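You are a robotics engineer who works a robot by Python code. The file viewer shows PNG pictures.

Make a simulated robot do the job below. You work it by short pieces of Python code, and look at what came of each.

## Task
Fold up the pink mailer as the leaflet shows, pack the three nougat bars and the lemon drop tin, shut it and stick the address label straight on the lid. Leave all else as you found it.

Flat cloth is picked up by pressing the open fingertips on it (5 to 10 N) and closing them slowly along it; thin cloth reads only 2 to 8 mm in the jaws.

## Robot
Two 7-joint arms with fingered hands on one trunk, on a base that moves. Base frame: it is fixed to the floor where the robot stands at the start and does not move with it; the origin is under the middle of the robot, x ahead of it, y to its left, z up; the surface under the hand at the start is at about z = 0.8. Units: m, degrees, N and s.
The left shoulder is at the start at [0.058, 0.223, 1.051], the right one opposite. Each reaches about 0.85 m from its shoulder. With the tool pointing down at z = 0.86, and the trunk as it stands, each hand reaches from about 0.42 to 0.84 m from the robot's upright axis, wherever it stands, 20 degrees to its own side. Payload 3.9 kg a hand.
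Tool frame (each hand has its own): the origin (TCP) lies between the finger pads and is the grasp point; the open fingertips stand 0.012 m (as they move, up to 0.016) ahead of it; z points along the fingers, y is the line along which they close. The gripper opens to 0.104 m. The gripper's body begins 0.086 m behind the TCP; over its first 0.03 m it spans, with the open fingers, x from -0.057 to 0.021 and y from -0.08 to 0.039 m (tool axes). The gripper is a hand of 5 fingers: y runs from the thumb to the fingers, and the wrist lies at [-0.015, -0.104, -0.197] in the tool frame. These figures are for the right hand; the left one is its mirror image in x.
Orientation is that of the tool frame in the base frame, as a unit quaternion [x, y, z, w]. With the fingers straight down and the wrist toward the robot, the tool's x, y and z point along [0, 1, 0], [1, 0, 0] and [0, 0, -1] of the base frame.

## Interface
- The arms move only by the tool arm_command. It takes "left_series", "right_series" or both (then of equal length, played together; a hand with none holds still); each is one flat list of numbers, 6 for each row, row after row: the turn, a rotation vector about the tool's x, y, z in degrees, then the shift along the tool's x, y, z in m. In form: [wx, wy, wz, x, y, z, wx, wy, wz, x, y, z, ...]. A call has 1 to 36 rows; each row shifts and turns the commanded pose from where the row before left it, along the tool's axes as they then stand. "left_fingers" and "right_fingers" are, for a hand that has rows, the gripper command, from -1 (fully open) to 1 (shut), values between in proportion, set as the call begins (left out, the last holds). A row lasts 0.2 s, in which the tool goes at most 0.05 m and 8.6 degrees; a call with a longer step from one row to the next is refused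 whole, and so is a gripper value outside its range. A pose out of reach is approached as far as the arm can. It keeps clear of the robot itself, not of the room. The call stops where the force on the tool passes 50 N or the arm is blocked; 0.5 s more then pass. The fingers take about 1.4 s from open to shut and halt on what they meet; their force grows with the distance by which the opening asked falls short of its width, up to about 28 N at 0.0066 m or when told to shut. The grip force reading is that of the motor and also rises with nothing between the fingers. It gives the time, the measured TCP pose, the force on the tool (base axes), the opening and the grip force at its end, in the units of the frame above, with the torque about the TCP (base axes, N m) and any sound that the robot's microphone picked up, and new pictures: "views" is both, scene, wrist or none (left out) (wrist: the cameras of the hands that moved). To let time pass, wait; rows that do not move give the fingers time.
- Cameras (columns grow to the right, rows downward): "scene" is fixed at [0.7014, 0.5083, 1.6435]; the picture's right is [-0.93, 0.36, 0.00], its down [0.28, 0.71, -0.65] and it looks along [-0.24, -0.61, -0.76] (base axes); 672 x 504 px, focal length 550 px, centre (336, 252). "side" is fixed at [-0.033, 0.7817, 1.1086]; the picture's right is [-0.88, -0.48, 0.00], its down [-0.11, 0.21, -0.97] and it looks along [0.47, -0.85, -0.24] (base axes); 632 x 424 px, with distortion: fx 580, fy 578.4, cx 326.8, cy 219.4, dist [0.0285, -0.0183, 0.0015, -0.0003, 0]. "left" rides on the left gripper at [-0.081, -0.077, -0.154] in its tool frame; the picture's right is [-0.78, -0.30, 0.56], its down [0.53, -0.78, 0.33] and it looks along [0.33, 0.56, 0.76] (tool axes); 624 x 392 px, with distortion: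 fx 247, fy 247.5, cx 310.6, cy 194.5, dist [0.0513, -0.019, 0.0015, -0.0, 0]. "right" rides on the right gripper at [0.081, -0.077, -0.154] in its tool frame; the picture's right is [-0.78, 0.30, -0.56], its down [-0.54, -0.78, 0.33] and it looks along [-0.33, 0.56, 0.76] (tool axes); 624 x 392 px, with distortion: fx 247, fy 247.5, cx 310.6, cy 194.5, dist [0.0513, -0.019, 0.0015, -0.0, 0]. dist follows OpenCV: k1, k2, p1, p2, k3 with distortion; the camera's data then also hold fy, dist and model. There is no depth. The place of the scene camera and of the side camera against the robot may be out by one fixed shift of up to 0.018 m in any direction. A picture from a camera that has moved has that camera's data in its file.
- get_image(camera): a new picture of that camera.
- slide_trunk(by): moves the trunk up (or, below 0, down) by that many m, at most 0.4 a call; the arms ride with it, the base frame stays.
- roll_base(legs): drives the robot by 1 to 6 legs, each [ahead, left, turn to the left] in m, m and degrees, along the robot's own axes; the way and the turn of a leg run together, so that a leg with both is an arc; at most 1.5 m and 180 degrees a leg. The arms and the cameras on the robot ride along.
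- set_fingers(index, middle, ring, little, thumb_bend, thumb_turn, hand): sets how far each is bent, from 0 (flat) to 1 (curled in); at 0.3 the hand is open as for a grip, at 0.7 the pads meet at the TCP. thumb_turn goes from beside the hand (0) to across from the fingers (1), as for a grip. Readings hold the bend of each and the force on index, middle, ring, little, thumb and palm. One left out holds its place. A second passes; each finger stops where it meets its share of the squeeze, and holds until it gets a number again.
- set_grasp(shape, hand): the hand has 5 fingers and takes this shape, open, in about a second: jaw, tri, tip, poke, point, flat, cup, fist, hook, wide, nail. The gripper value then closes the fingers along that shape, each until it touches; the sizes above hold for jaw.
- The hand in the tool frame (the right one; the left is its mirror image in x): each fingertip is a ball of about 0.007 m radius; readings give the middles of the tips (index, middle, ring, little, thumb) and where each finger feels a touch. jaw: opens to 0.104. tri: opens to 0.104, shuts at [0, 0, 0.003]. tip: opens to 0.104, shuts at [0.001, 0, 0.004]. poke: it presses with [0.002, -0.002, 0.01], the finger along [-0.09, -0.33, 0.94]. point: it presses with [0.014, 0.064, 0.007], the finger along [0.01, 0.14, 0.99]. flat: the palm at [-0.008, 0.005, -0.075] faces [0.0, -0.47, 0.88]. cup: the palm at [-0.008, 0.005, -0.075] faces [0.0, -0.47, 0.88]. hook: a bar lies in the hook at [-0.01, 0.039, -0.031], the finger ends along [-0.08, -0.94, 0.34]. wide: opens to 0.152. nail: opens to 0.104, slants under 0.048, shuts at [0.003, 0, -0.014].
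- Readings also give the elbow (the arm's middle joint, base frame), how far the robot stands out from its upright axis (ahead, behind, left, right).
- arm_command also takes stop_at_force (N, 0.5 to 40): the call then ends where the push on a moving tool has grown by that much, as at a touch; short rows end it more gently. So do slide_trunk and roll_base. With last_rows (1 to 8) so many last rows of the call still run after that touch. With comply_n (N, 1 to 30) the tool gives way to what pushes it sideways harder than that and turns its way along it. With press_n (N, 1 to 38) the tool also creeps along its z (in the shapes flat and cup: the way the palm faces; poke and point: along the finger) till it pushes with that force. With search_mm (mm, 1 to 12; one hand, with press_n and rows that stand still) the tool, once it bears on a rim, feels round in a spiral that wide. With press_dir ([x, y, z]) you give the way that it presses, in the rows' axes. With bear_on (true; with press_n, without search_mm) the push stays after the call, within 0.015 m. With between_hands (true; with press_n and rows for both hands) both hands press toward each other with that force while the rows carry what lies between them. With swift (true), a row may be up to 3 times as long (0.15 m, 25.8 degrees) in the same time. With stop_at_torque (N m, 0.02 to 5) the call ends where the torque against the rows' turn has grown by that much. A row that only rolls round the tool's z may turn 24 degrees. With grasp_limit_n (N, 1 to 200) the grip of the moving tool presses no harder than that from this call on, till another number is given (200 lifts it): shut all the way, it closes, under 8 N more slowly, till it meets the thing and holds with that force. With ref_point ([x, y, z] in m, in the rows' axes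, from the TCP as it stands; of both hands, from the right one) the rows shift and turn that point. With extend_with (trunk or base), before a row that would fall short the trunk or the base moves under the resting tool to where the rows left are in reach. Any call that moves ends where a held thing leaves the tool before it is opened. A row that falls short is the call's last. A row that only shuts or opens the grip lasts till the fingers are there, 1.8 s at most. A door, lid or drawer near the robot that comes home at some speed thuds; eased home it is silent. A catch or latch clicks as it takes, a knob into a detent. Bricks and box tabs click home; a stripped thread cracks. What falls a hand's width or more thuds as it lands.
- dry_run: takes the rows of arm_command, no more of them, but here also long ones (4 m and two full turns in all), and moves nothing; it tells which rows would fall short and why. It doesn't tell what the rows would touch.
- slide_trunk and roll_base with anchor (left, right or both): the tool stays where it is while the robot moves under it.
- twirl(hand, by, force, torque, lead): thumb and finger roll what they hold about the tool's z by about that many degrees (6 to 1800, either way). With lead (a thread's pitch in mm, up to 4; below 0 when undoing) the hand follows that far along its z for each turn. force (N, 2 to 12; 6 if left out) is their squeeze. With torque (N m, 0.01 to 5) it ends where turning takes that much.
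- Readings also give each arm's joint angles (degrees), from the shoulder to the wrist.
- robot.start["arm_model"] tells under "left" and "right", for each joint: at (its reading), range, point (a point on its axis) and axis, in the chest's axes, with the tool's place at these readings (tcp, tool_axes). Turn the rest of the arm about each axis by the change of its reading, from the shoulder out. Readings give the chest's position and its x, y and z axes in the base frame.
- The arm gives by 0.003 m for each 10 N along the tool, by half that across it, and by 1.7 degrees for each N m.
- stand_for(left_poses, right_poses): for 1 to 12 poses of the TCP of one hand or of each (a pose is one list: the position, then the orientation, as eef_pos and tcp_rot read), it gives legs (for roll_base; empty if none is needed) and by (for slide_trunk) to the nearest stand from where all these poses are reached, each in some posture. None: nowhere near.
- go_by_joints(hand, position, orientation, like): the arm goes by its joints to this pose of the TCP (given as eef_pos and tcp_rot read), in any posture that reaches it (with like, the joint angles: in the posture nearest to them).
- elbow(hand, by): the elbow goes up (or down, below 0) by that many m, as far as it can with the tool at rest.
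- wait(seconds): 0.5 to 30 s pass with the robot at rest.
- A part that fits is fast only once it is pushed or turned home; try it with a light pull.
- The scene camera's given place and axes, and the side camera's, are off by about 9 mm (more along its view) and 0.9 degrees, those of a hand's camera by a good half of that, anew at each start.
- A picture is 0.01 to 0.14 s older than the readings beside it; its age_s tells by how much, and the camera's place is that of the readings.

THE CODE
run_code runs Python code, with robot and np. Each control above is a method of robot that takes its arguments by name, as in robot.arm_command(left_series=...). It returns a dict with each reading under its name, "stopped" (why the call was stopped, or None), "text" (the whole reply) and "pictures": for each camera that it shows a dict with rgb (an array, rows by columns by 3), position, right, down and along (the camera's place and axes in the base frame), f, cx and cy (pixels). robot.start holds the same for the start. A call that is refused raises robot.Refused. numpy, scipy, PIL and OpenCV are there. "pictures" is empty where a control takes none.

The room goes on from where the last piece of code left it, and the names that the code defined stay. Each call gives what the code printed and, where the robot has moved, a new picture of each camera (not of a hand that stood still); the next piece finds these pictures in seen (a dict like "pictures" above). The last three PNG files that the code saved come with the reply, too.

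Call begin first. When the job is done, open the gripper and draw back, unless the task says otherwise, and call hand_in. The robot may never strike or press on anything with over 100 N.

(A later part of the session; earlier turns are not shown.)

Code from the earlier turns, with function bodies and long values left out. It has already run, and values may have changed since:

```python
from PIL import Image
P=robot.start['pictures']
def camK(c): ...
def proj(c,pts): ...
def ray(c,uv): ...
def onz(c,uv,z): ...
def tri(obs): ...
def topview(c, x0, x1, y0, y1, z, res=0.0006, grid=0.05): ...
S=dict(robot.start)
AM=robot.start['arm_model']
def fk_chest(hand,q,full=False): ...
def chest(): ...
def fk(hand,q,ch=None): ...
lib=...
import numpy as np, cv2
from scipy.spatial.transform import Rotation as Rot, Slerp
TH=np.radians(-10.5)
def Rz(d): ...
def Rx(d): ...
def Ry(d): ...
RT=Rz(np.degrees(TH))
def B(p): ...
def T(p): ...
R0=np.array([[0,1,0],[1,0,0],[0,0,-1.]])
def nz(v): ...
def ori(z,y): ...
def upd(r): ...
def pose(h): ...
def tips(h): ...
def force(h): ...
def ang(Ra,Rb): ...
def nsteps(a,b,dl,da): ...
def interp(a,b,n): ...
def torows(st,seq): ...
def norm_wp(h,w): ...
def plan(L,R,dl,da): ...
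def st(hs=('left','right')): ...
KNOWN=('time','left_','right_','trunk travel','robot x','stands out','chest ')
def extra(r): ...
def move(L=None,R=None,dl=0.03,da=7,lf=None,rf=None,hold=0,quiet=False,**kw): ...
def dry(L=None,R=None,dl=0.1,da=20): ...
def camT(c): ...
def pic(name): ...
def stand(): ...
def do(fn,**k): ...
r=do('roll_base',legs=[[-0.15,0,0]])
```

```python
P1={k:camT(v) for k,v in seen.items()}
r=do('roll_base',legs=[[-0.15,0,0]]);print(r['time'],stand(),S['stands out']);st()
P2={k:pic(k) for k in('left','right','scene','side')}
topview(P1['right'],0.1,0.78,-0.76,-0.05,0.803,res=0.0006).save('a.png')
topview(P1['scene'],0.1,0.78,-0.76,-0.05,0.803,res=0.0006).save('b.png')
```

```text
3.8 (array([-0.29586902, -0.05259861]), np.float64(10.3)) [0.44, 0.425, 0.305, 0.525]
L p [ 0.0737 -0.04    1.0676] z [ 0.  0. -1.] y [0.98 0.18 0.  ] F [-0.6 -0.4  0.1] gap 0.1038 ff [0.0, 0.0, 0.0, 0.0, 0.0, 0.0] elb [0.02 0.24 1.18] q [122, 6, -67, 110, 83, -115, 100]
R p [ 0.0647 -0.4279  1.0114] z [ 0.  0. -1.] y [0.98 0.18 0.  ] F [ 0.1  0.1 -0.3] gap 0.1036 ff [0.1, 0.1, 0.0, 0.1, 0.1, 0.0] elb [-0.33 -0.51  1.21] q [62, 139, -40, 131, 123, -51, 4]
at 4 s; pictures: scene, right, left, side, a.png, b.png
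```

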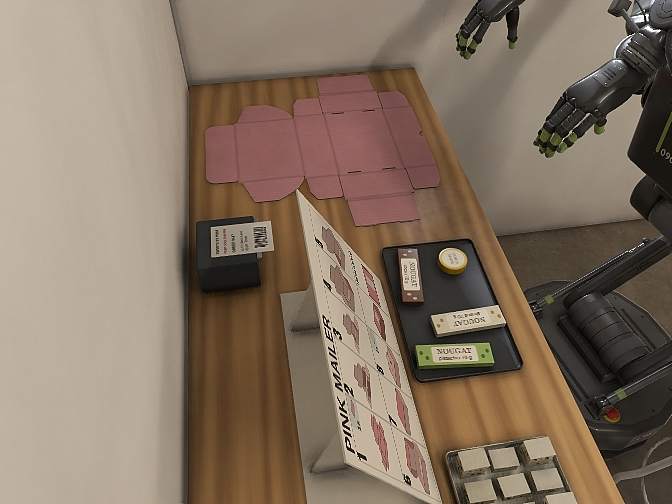

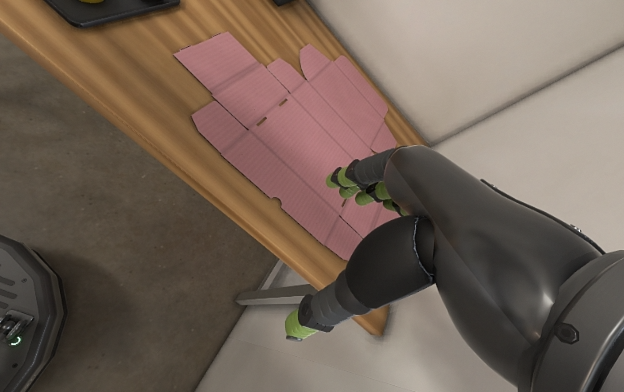

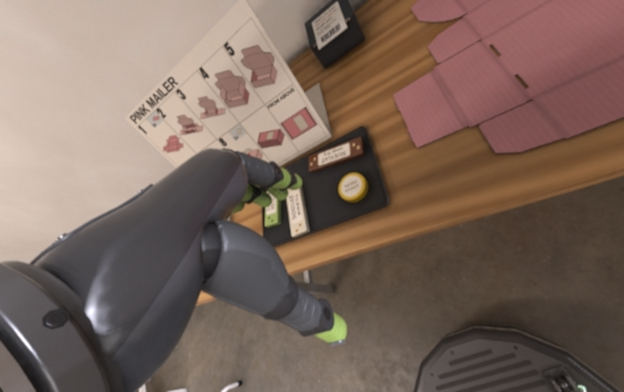

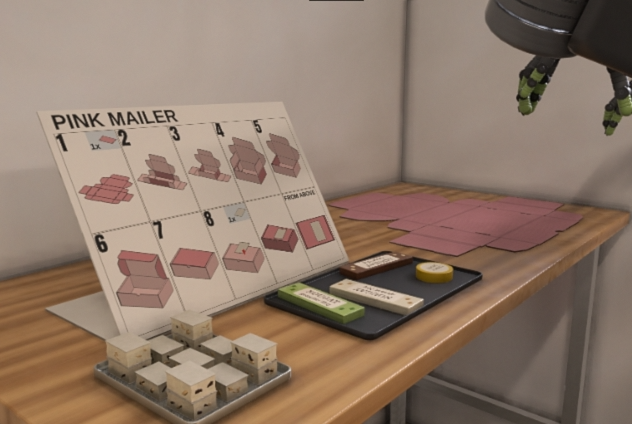

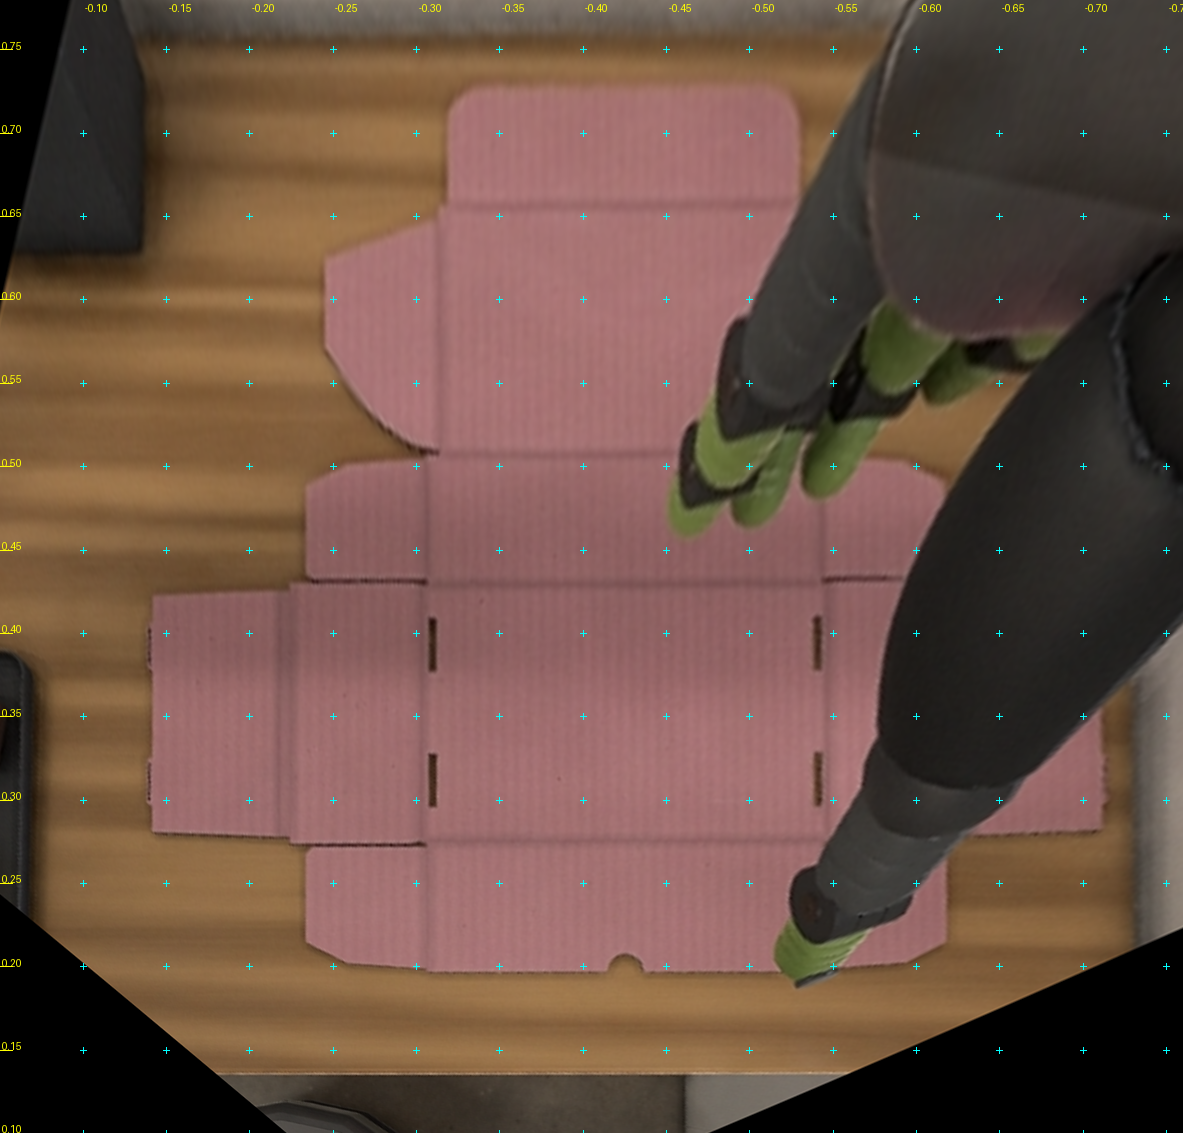

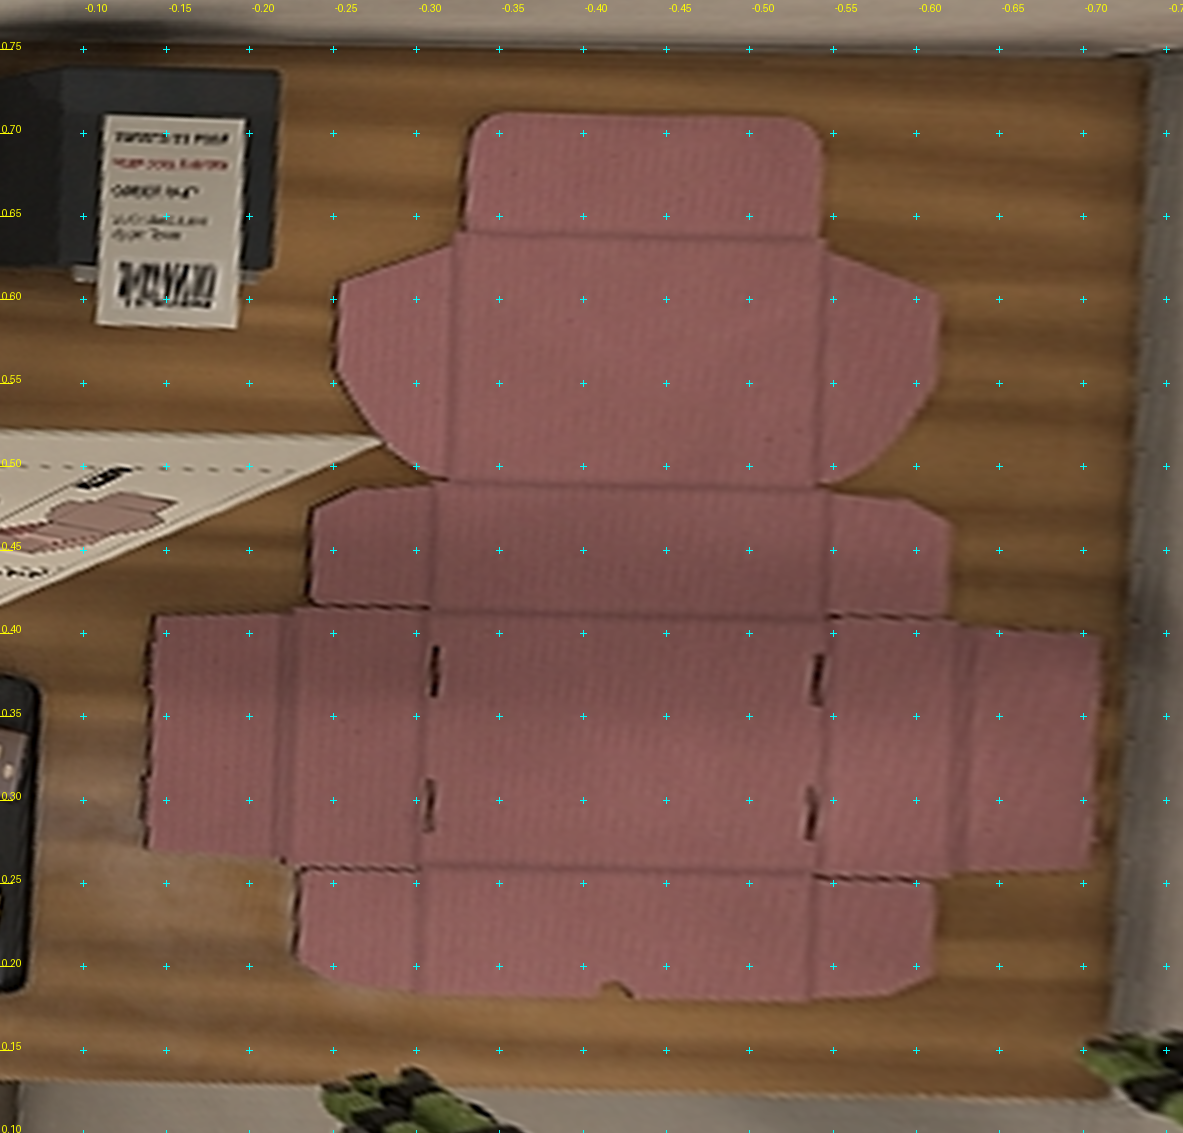

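```python
lib2=r'''
from scipy.optimize import least_squares
def chestT():
    c,A=chest();return T(c),RT.T@A
def fkT(h,q,ch=None): return fk(h,q,ch or chestT())
def ik(h,p,R,q0,ch=None,w=0.0003,elb=None):
    ch=ch or chestT();rg=np.array(AM[h]['range']);lo=rg[:,0]+3;hi=rg[:,1]-3
    q0=np.clip(np.array(q0,float),lo+.1,hi-.1)
    def f(q):
        a,b,pts,_=fk(h,q,ch)
        r=np.r_[(a-p)*10,Rot.from_matrix(b.T@R).as_rotvec()*2,(q-q0)*w*0.3]
        return r
    s=least_squares(f,q0,bounds=(lo,hi));a,b,pts,_=fk(h,s.x,ch)
    return s.x,np.linalg.norm(a-p),ang(b,R),pts
QN=[25,15,0,70,0,-45,0]
def goj(h,p,R,like=None):
    k=dict(hand=h,position=[float(x) for x in B(p)],orientation=[float(x) for x in Rot.from_matrix(RT@R).as_quat()])
    if like is not None:k['like']=[float(x) for x in like]
    r=do('go_by_joints',**k);st([h]);return r
def drive_to(u,v,hd,**kw):
    (a,b),h=stand();d=Rz(h).T@np.array([u-a,v-b,0]);dh=hd-h
    # arc correction: legs run as arcs
    t=np.radians(dh)
    if abs(t)>1e-3:
        M=np.array([[np.sin(t),-(1-np.cos(t))],[1-np.cos(t),np.sin(t)]])/t;d[:2]=np.linalg.solve(M,d[:2])
    r=do('roll_base',legs=[[float(d[0]),float(d[1]),float(dh)]],**kw);print('stand',stand(),S['stands out']);return r
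def sv(c,name,box=None,k=2):
    im=Image.fromarray(c['rgb'])
    if box: im=im.crop(box)
    im.resize((int(im.width*k),int(im.height*k)),Image.LANCZOS).save(name)
'''
open('lib2.py','w').write(lib2);exec(lib2)
r=do('slide_trunk',by=0.12);st();print(S['chest position'],S['chest axes'],S['trunk travel left (down, up)'],S['stands out'],stand())
for h,p in(('left',[0.25,0.1,1.12]),('right',[0.25,-0.3,1.12])):
    q,e,ea,pts=ik(h,np.array(p),R0,QN);print(h,q.round(),e,ea,pts[3].round(2))
```

```text
L p [ 0.0754 -0.041   1.1861] z [-0.    0.01 -1.  ] y [0.98 0.18 0.  ] F [ 0.2 -0.9 -0.4] gap 0.1038 ff [0.0, 0.0, 0.0, 0.0, 0.0, 0.0] elb [-0.01  0.24  1.28] q [109, 6, -66, 106, 75, -115, 93]
R p [ 0.0659 -0.4285  1.13  ] z [-0.    0.01 -1.  ] y [ 0.98  0.19 -0.  ] F [ 0.1 -1.  -0.7] gap 0.1036 ff [0.0, 0.1, 0.0, 0.0, 0.1, 0.0] elb [-0.32 -0.57  1.28] q [59, 124, -38, 128, 109, -60, 16]
[-0.3181, -0.0028, 1.18] [[0.9994, 0.0003, -0.0351], [-0.0002, 1.0, 0.0022], [0.0351, -0.0022, 0.9994]] [-0.295, 0.096] [0.441, 0.371, 0.305, 0.578] (array([-0.29577069, -0.05258039]), np.float64(10.3))
left [  72.    2.  -28.   88.   24. -112.   25.] 3.818004524567475e-06 0.0010626282031144735 [-0.01  0.23  1.08]
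right [  64.   48.  -22.  108.   50. -112.   36.] 3.5456094995361323e-06 0.001167068178539931 [ 0.01 -0.47  1.09]
at 6 s; pictures: scene, right, left, side
```

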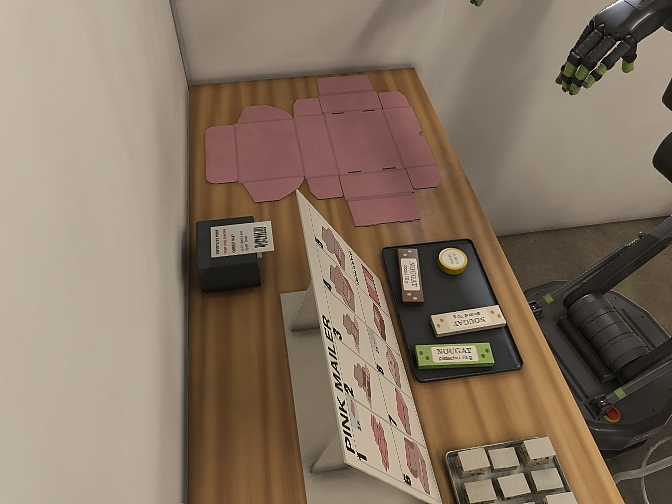

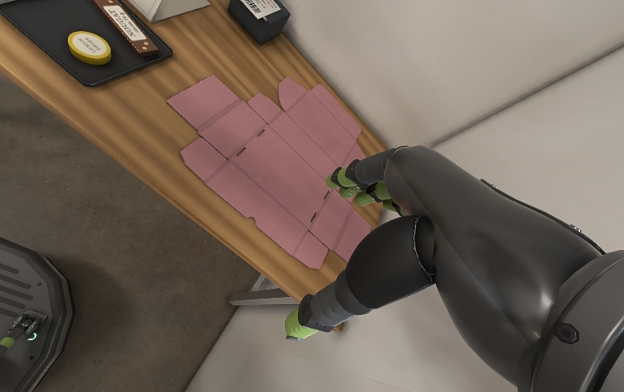

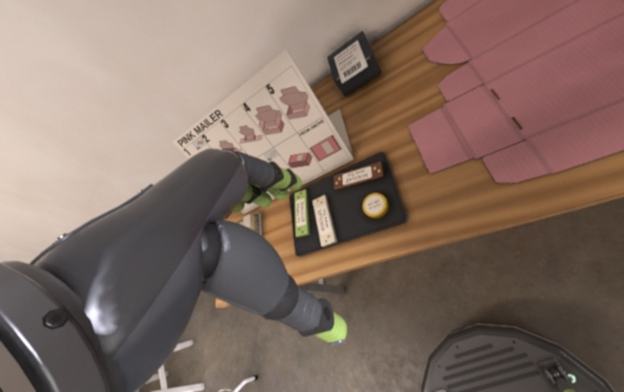

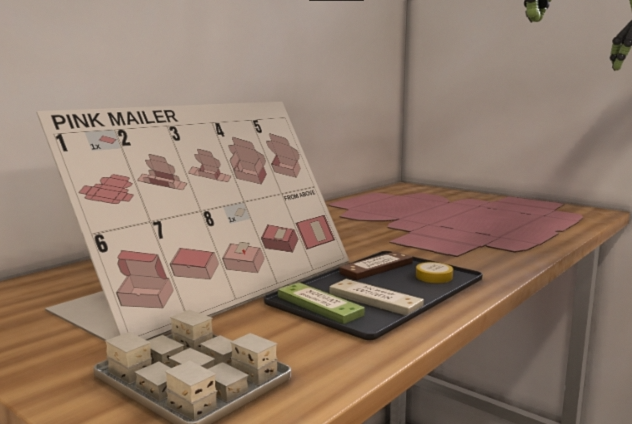

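```python
Rp=Ry(-40)@R0
print(Rp[:,2])
for h,p in(('left',[0.22,0.25,1.05]),('right',[0.24,-0.25,1.05])):
    q,e,ea,pts=ik(h,np.array(p),Rp,QN);print(h,q.round(),e,ea,pts[3].round(2))
dry(L=([0.22,0.25,1.05],Rp),R=([0.24,-0.25,1.05],Rp))
move(R=([0.2,-0.3,1.1],Ry(-20)@R0),L=([0.16,0.12,1.13],Ry(-20)@R0))
print(S['stands out'])
```

```text
[ 0.64278761  0.         -0.76604444]
left [ 27.  15.  -2. 121.  19. -67.   4.] 1.150344184546414e-06 0.00018532240324077443 [-0.18  0.28  0.9 ]
right [ 18.   9.   6. 137.  -1. -77.   7.] 1.5177778822997655e-06 0.00024813430071278476 [-0.12 -0.3   0.87]
every row is in reach
left fingertips at the last pose, as now bent (base frame): [[0.307, 0.192, 1.086], [0.311, 0.208, 1.086], [0.312, 0.226, 1.089], [0.301, 0.243, 1.102], [0.219, 0.214, 1.011]]
right fingertips at the last pose, as now bent (base frame): [[0.238, -0.291, 1.086], [0.236, -0.308, 1.086], [0.23, -0.324, 1.089], [0.214, -0.336, 1.103], [0.148, -0.28, 1.012]]
  >> left joints allow a turn about the tool's z of: [230.0, -130.0]
  >> right joints allow a turn about the tool's z of: [100.0, -230.0]
L p [0.1593 0.1214 1.1325] z [ 0.34 -0.   -0.94] y [0.94 0.   0.34] F [-0.6 -0.9 -0.2] gap 0.1038 ff [0.0, 0.1, 0.1, 0.1, 0.1, 0.0] elb [-0.11  0.42  1.23] q [104, 43, -81, 125, 52, -81, 74]
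R p [ 0.2007 -0.2976  1.0999] z [ 0.35 -0.01 -0.94] y [0.94 0.   0.35] F [0.1 0.1 0.8] gap 0.1036 ff [0.0, 0.0, 0.0, 0.0, 0.0, 0.0] elb [-0.14 -0.56  1.3 ] q [-9, 112, 18, 135, 52, -59, 82]
  err left [-0.0007  0.0014  0.0025] 0.3
  err right [ 0.0007  0.0024 -0.0001] 0.6
[0.548, 0.372, 0.498, 0.603]
at 9 s; pictures: scene, right, left, side
```

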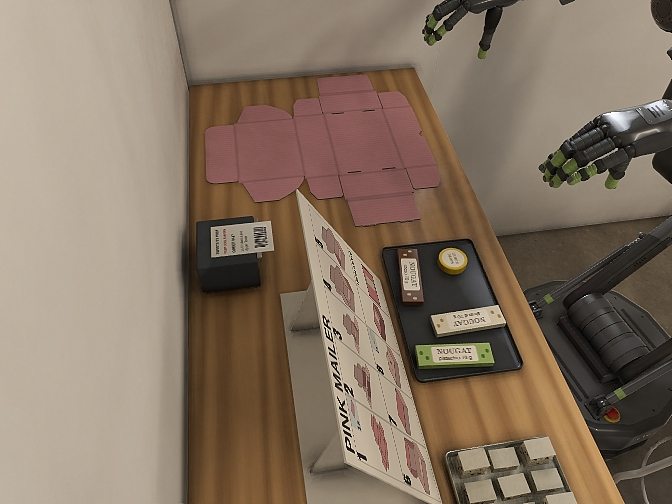

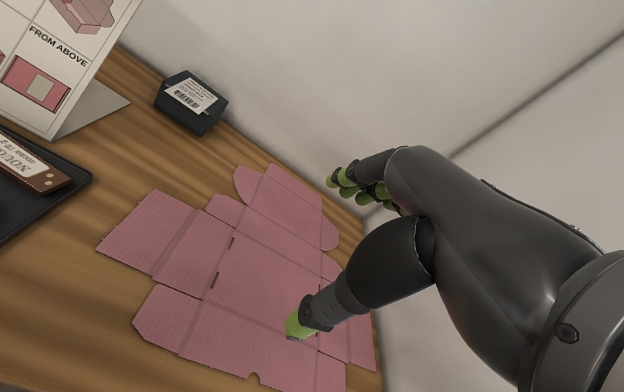

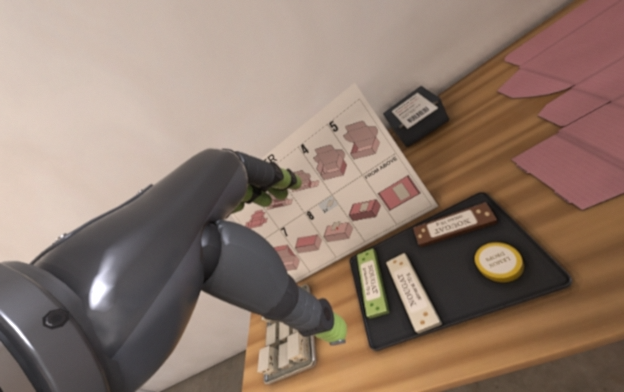

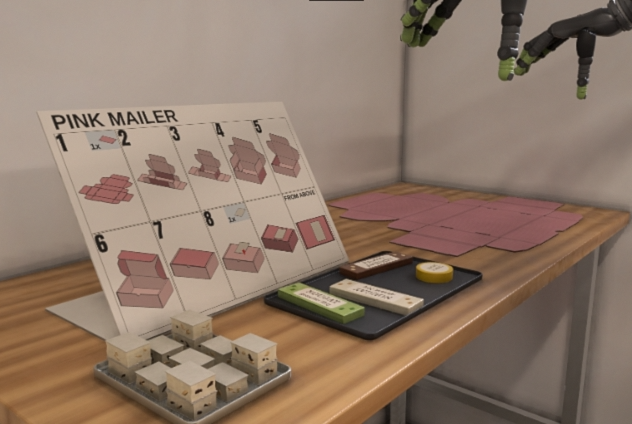

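```python
move(R=([0.33,-0.2,1.05],Ry(-25)@R0))
r=do('elbow',hand='right',by=-0.3);st(['right']);print(S['stands out'])
r=do('elbow',hand='left',by=-0.3);st(['left']);print(S['stands out'])
```

```text
>> right joints allow a turn about the tool's z of: [60.0, -140.0]
R p [ 0.3296 -0.1992  1.0506] z [ 0.42  0.   -0.91] y [ 0.91 -0.01  0.42] F [ 0.2 -0.7 -0.4] gap 0.1036 ff [0.0, 0.0, 0.1, 0.1, 0.0, 0.0] elb [ 0.   -0.44  1.33] q [-46, 139, 37, 112, 37, -52, 108]
  >> right hand out of reach, approached as far as the arm can: row 1
R p [ 0.3303 -0.1995  1.05  ] z [ 0.42  0.   -0.91] y [ 0.91 -0.    0.42] F [-1.1 -0.6 -0.6] gap 0.1036 ff [0.1, 0.1, 0.1, 0.0, 0.1, 0.0] elb [ 0.01 -0.48  1.25] q [-67, 128, 64, 112, 34, -63, 91]
[0.652, 0.368, 0.499, 0.546]
  >> left hand out of reach, approached as far as the arm can: row 1
L p [0.1605 0.1226 1.131 ] z [ 0.34 -0.   -0.94] y [0.94 0.   0.34] F [ 0.2  0.  -0.4] gap 0.1038 ff [0.0, 0.0, 0.0, 0.0, 0.1, 0.1] elb [-0.05  0.28  1.02] q [58, 12, -26, 126, 20, -114, 31]
[0.651, 0.37, 0.348, 0.548]
at 14 s; pictures: scene, right, side
```

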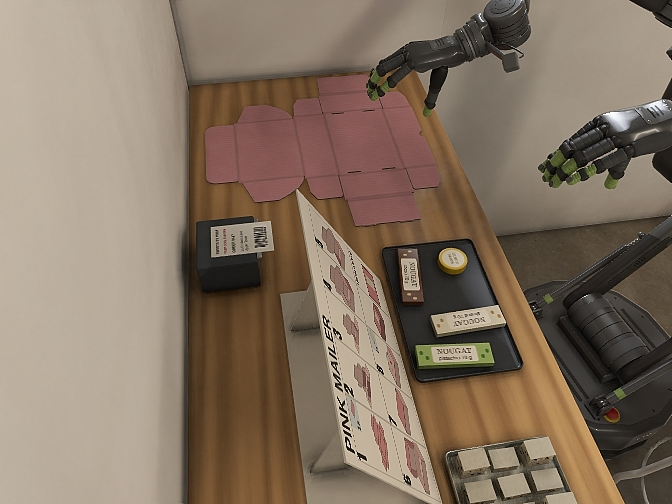

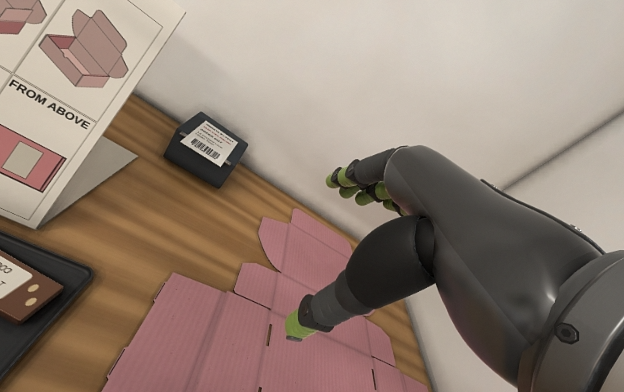

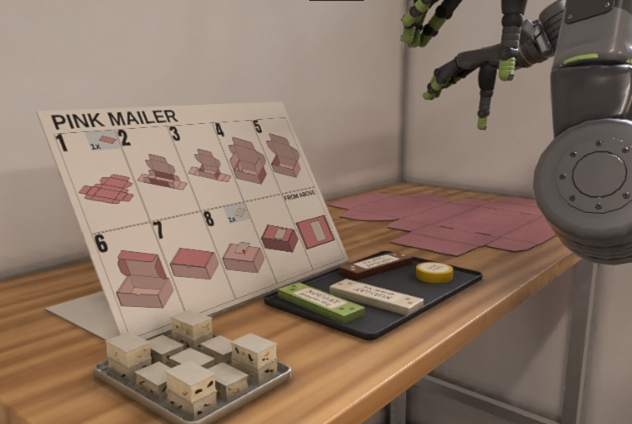

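```python
def jpath(h,q1,n=10):
    q0=np.array(S[h+'_joint angles'])
    for t in np.linspace(0,1,n+1):
        p,R,pts,_=fkT(h,q0+(np.array(q1)-q0)*t);print(round(t,1),'tcp',p.round(2),'elb',pts[3].round(2),'wr',pts[5].round(2))
pt=np.array([0.26,-0.22,1.08]);Rr=Ry(-35)@R0
q,e,ea,pts=ik('right',pt,Rr,[40,25,0,90,0,-60,10]);print(q.round(),e)
jpath('right',q)
c=pic('left');print(onz(c,[[255,370]],0.05))
```

```text
[ 31.  16.  -4. 132.  -1. -90.  17.] 1.116927223141263e-06
0.0 tcp [ 0.33 -0.2   1.05] elb [ 0.01 -0.47  1.25] wr [ 0.15 -0.21  1.19]
0.1 tcp [ 0.33 -0.31  1.09] elb [-0.04 -0.52  1.25] wr [ 0.14 -0.28  1.21]
0.2 tcp [ 0.31 -0.41  1.11] elb [-0.09 -0.56  1.24] wr [ 0.13 -0.35  1.22]
0.3 tcp [ 0.28 -0.49  1.11] elb [-0.14 -0.58  1.2 ] wr [ 0.1  -0.4   1.21]
0.4 tcp [ 0.25 -0.53  1.09] elb [-0.17 -0.59  1.15] wr [ 0.08 -0.43  1.19]
0.5 tcp [ 0.23 -0.54  1.06] elb [-0.19 -0.58  1.09] wr [ 0.07 -0.44  1.17]
0.6 tcp [ 0.22 -0.52  1.02] elb [-0.19 -0.55  1.02] wr [ 0.06 -0.43  1.14]
0.7 tcp [ 0.23 -0.47  1.  ] elb [-0.17 -0.51  0.97] wr [ 0.06 -0.39  1.13]
0.8 tcp [ 0.24 -0.4   1.  ] elb [-0.13 -0.46  0.93] wr [ 0.07 -0.35  1.13]
0.9 tcp [ 0.26 -0.31  1.03] elb [-0.09 -0.39  0.91] wr [ 0.07 -0.29  1.15]
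1.0 tcp [ 0.26 -0.22  1.08] elb [-0.05 -0.32  0.91] wr [ 0.06 -0.24  1.18]
[[0.59773298 1.35296166 0.05      ]]
at 14 s; pictures: none, as the robot has not moved
```

```python
drive_to(-0.30,0.07,10.3);st()
pt=np.array([0.26,-0.12,1.10]);Rr=Ry(-35)@R0
q,e,ea,pts=ik('right',pt,Rr,[40,25,0,90,0,-60,10]);print(q.round(),e)
goj('right',pt,Rr,q);print(S['stands out'])
```

```text
>> stops so far: 1
  >> stopped in leg 1: the robot was blocked (the scanner: something stands in the base's way); the commanded pose is now the measured one
STOPPED stopped in leg 1: the robot was blocked (the scanner: something stands in the base's way); the commanded pose is now the measured one
stand (array([-0.29142057, -0.04038341]), np.float64(10.7)) [0.651, 0.37, 0.349, 0.548]
L p [0.1611 0.1339 1.1305] z [ 0.34 -0.   -0.94] y [0.94 0.   0.34] F [-0.1 -1.   0. ] gap 0.1038 ff [0.1, 0.1, 0.0, 0.0, 0.0, 0.0] elb [-0.05  0.29  1.02] q [59, 12, -26, 126, 21, -114, 31]
R p [ 0.3301 -0.187   1.0517] z [ 0.42  0.   -0.91] y [ 0.91 -0.01  0.42] F [ 0.4 -0.   0.2] gap 0.1036 ff [0.0, 0.0, 0.1, 0.0, 0.0, 0.1] elb [ 0.01 -0.46  1.25] q [-66, 128, 64, 112, 35, -63, 91]
[ 39.   4. -17. 127. -16. -95.  18.] 1.2487135241829699e-06
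  >> stops so far: 1
R p [ 0.2593 -0.1207  1.1007] z [ 0.57 -0.   -0.82] y [0.82 0.   0.57] F [ 0.8  0.9 -0.1] gap 0.1036 ff [0.0, 0.0, 0.0, 0.0, 0.0, 0.1] elb [ 0.04 -0.43  1.12] q [77, 44, -68, 127, 16, -95, 75]
[0.591, 0.37, 0.35, 0.512]
at 21 s; pictures: scene, right, left, side
```

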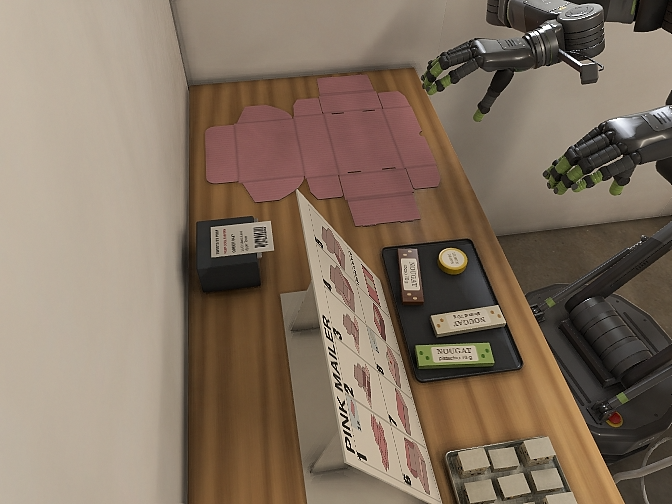

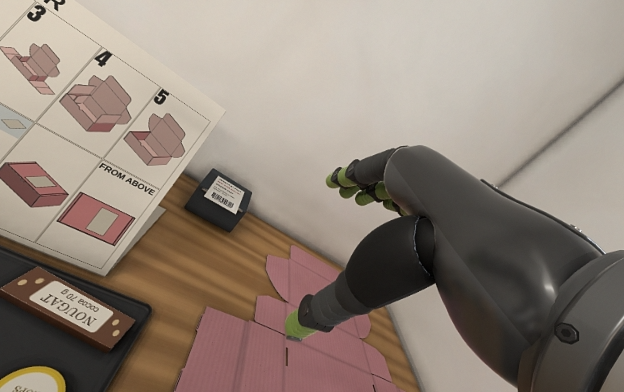

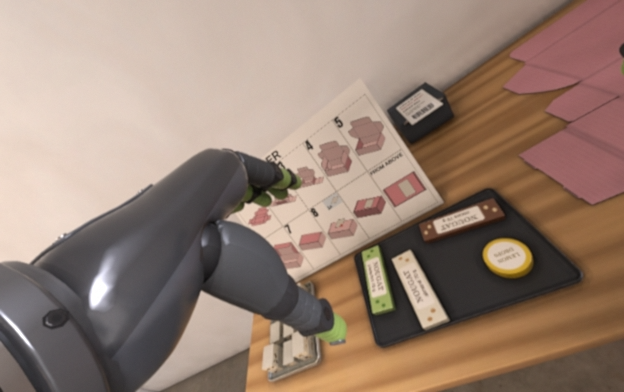

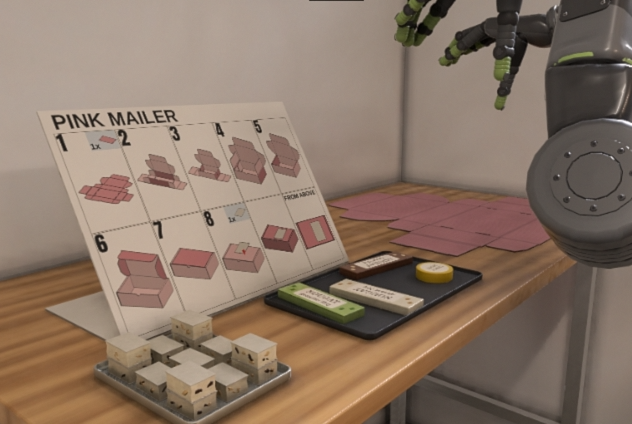

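```python
C={k:camT(v) for k,v in seen.items()}
for nm,o in dict(TR=[(C['right'],(226,109)),(C['side'],(284,102)),(C['scene'],(297,190)),(C['left'],(360,78))],BR=[(C['right'],(106,275)),(C['side'],(347,260)),(C['left'],(445,203))],TL=[(C['side'],(38,111)),(C['scene'],(344,461))],BL=[(C['side'],(123,334)),(C['scene'],(442,504))]).items():
    x,e=tri(o);print(nm,x.round(3),np.round(e,3))
move(L=([0.10,0.33,1.15],Ry(-35)@R0))
move(R=([0.31,0.06,1.0],Rz(10)@Ry(-45)@R0))
sv(pic('right'),'a.png',k=2.2)
```

```text
TR [0.539 0.013 1.07 ] [0.005 0.004 0.002 0.008]
BR [0.397 0.012 0.808] [0.007 0.003 0.008]
TL [0.551 0.427 1.07 ] [0. 0.]
BL [0.406 0.425 0.819] [0.001 0.001]
  >> left joints allow a turn about the tool's z of: [220.0, -50.0]
  >> stops so far: 1
L p [0.0996 0.3292 1.15  ] z [ 0.57 -0.   -0.82] y [0.82 0.   0.57] F [ 0.4  0.1 -0.7] gap 0.1038 ff [0.0, 0.1, 0.0, 0.0, 0.0, 0.0] elb [-0.23  0.44  0.99] q [32, 45, 10, 135, 49, -85, 21]
  >> right joints allow a turn about the tool's z of: [110.0, -100.0]
  >> stops so far: 1
R p [0.3107 0.0575 0.9984] z [ 0.69  0.12 -0.71] y [0.7  0.12 0.7 ] F [0.2 0.4 0.6] gap 0.1036 ff [0.0, 0.1, 0.1, 0.1, 0.1, 0.0] elb [ 0.07 -0.29  1.06] q [69, 20, -82, 99, -12, -78, 85]
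  err right [ 0.0007 -0.0025 -0.0016] 0.6
at 27 s; pictures: scene, right, left, side, a.png
```

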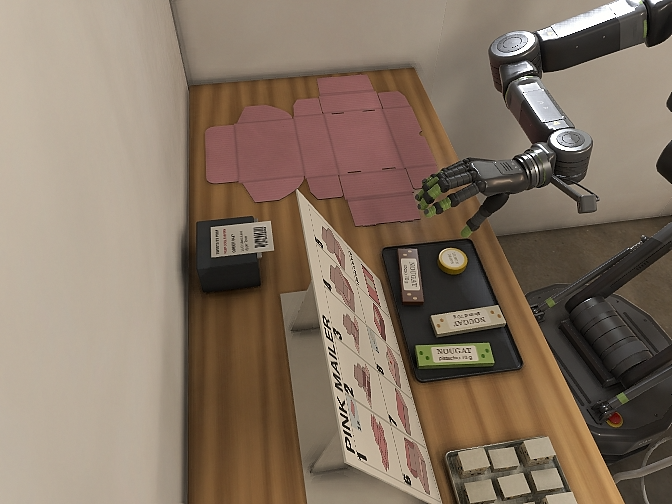

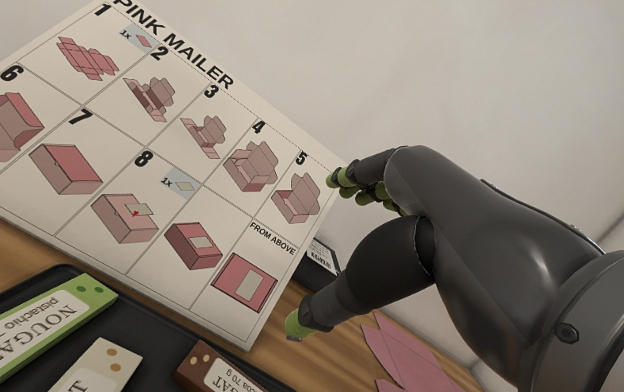

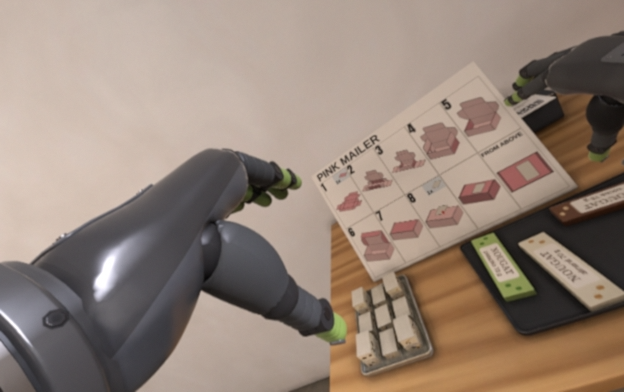

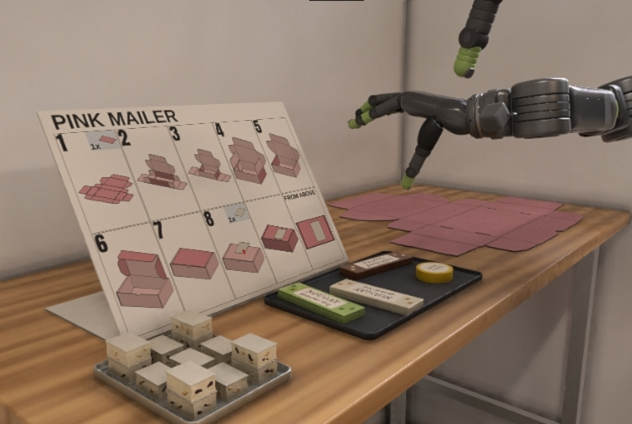

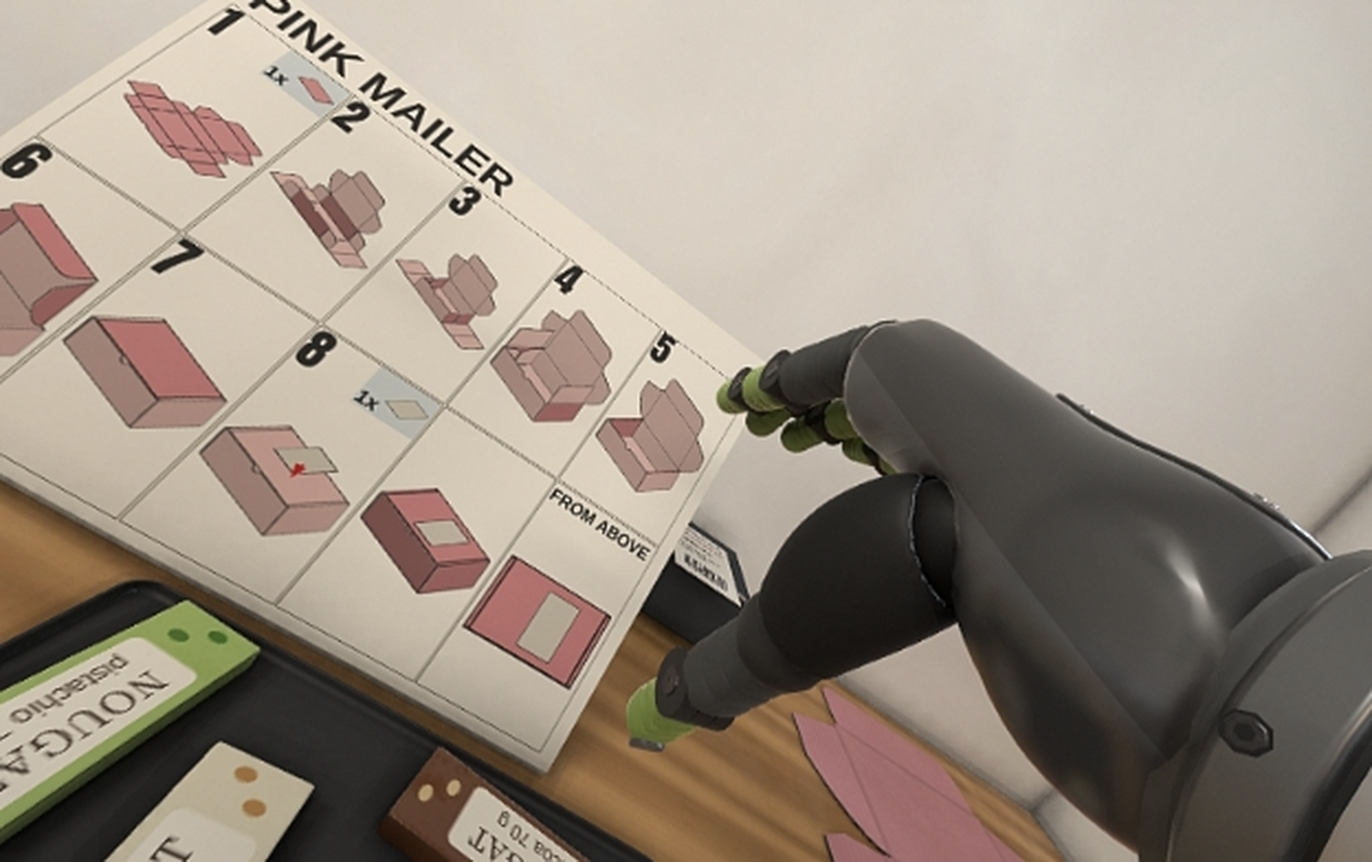

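```python
def planeview(c,o,ex,ey,w,h,res):
    W=int(w/res);H=int(h/res);a,b=np.meshgrid(np.arange(W)*res,np.arange(H)*res)
    pts=np.array(o)+a.reshape(-1,1)*np.array(ex)+b.reshape(-1,1)*np.array(ey)
    uv=proj(c,pts).astype(np.float32)
    return Image.fromarray(cv2.remap(c['rgb'],uv[:,0].reshape(H,W),uv[:,1].reshape(H,W),cv2.INTER_LANCZOS4))
LF=dict(o=[0.542,0.43,1.075],ex=[0,-1,0],ey=nz([-0.142,0,-0.262]),w=0.43,h=0.31,res=0.0003)
move(R=([0.41,0.06,1.0],Rz(0)@Ry(-45)@R0))
c1=pic('right');planeview(c1,**LF).save('a.png')
move(R=([0.39,0.16,1.04],Rz(10)@Ry(-45)@R0))
c2=pic('right');planeview(c2,**LF).save('b.png')
```

```text
>> right joints allow a turn about the tool's z of: [70.0, -80.0]
  >> stops so far: 1
R p [0.4107 0.0609 1.0021] z [ 0.71  0.   -0.7 ] y [0.7  0.   0.71] F [-0.2 -1.5  0.7] gap 0.1036 ff [0.0, 0.1, 0.0, 0.0, 0.0, 0.0] elb [ 0.08 -0.24  1.07] q [73, 10, -80, 72, -12, -71, 87]
  err right [0.0007 0.0009 0.0021] 0.4
  >> right joints allow a turn about the tool's z of: [50.0, -60.0]
  >> stops so far: 1
R p [0.3925 0.1592 1.0371] z [ 0.7   0.12 -0.71] y [0.69 0.12 0.71] F [-0.2  0.2  0.3] gap 0.1036 ff [0.0, 0.1, 0.0, 0.0, 0.0, 0.1] elb [ 0.07 -0.18  1.1 ] q [77, -1, -79, 64, -9, -63, 83]
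  err right [ 0.0025 -0.0008 -0.0029] 0.2
at 29 s; pictures: scene, right, side, a.png, b.png
```

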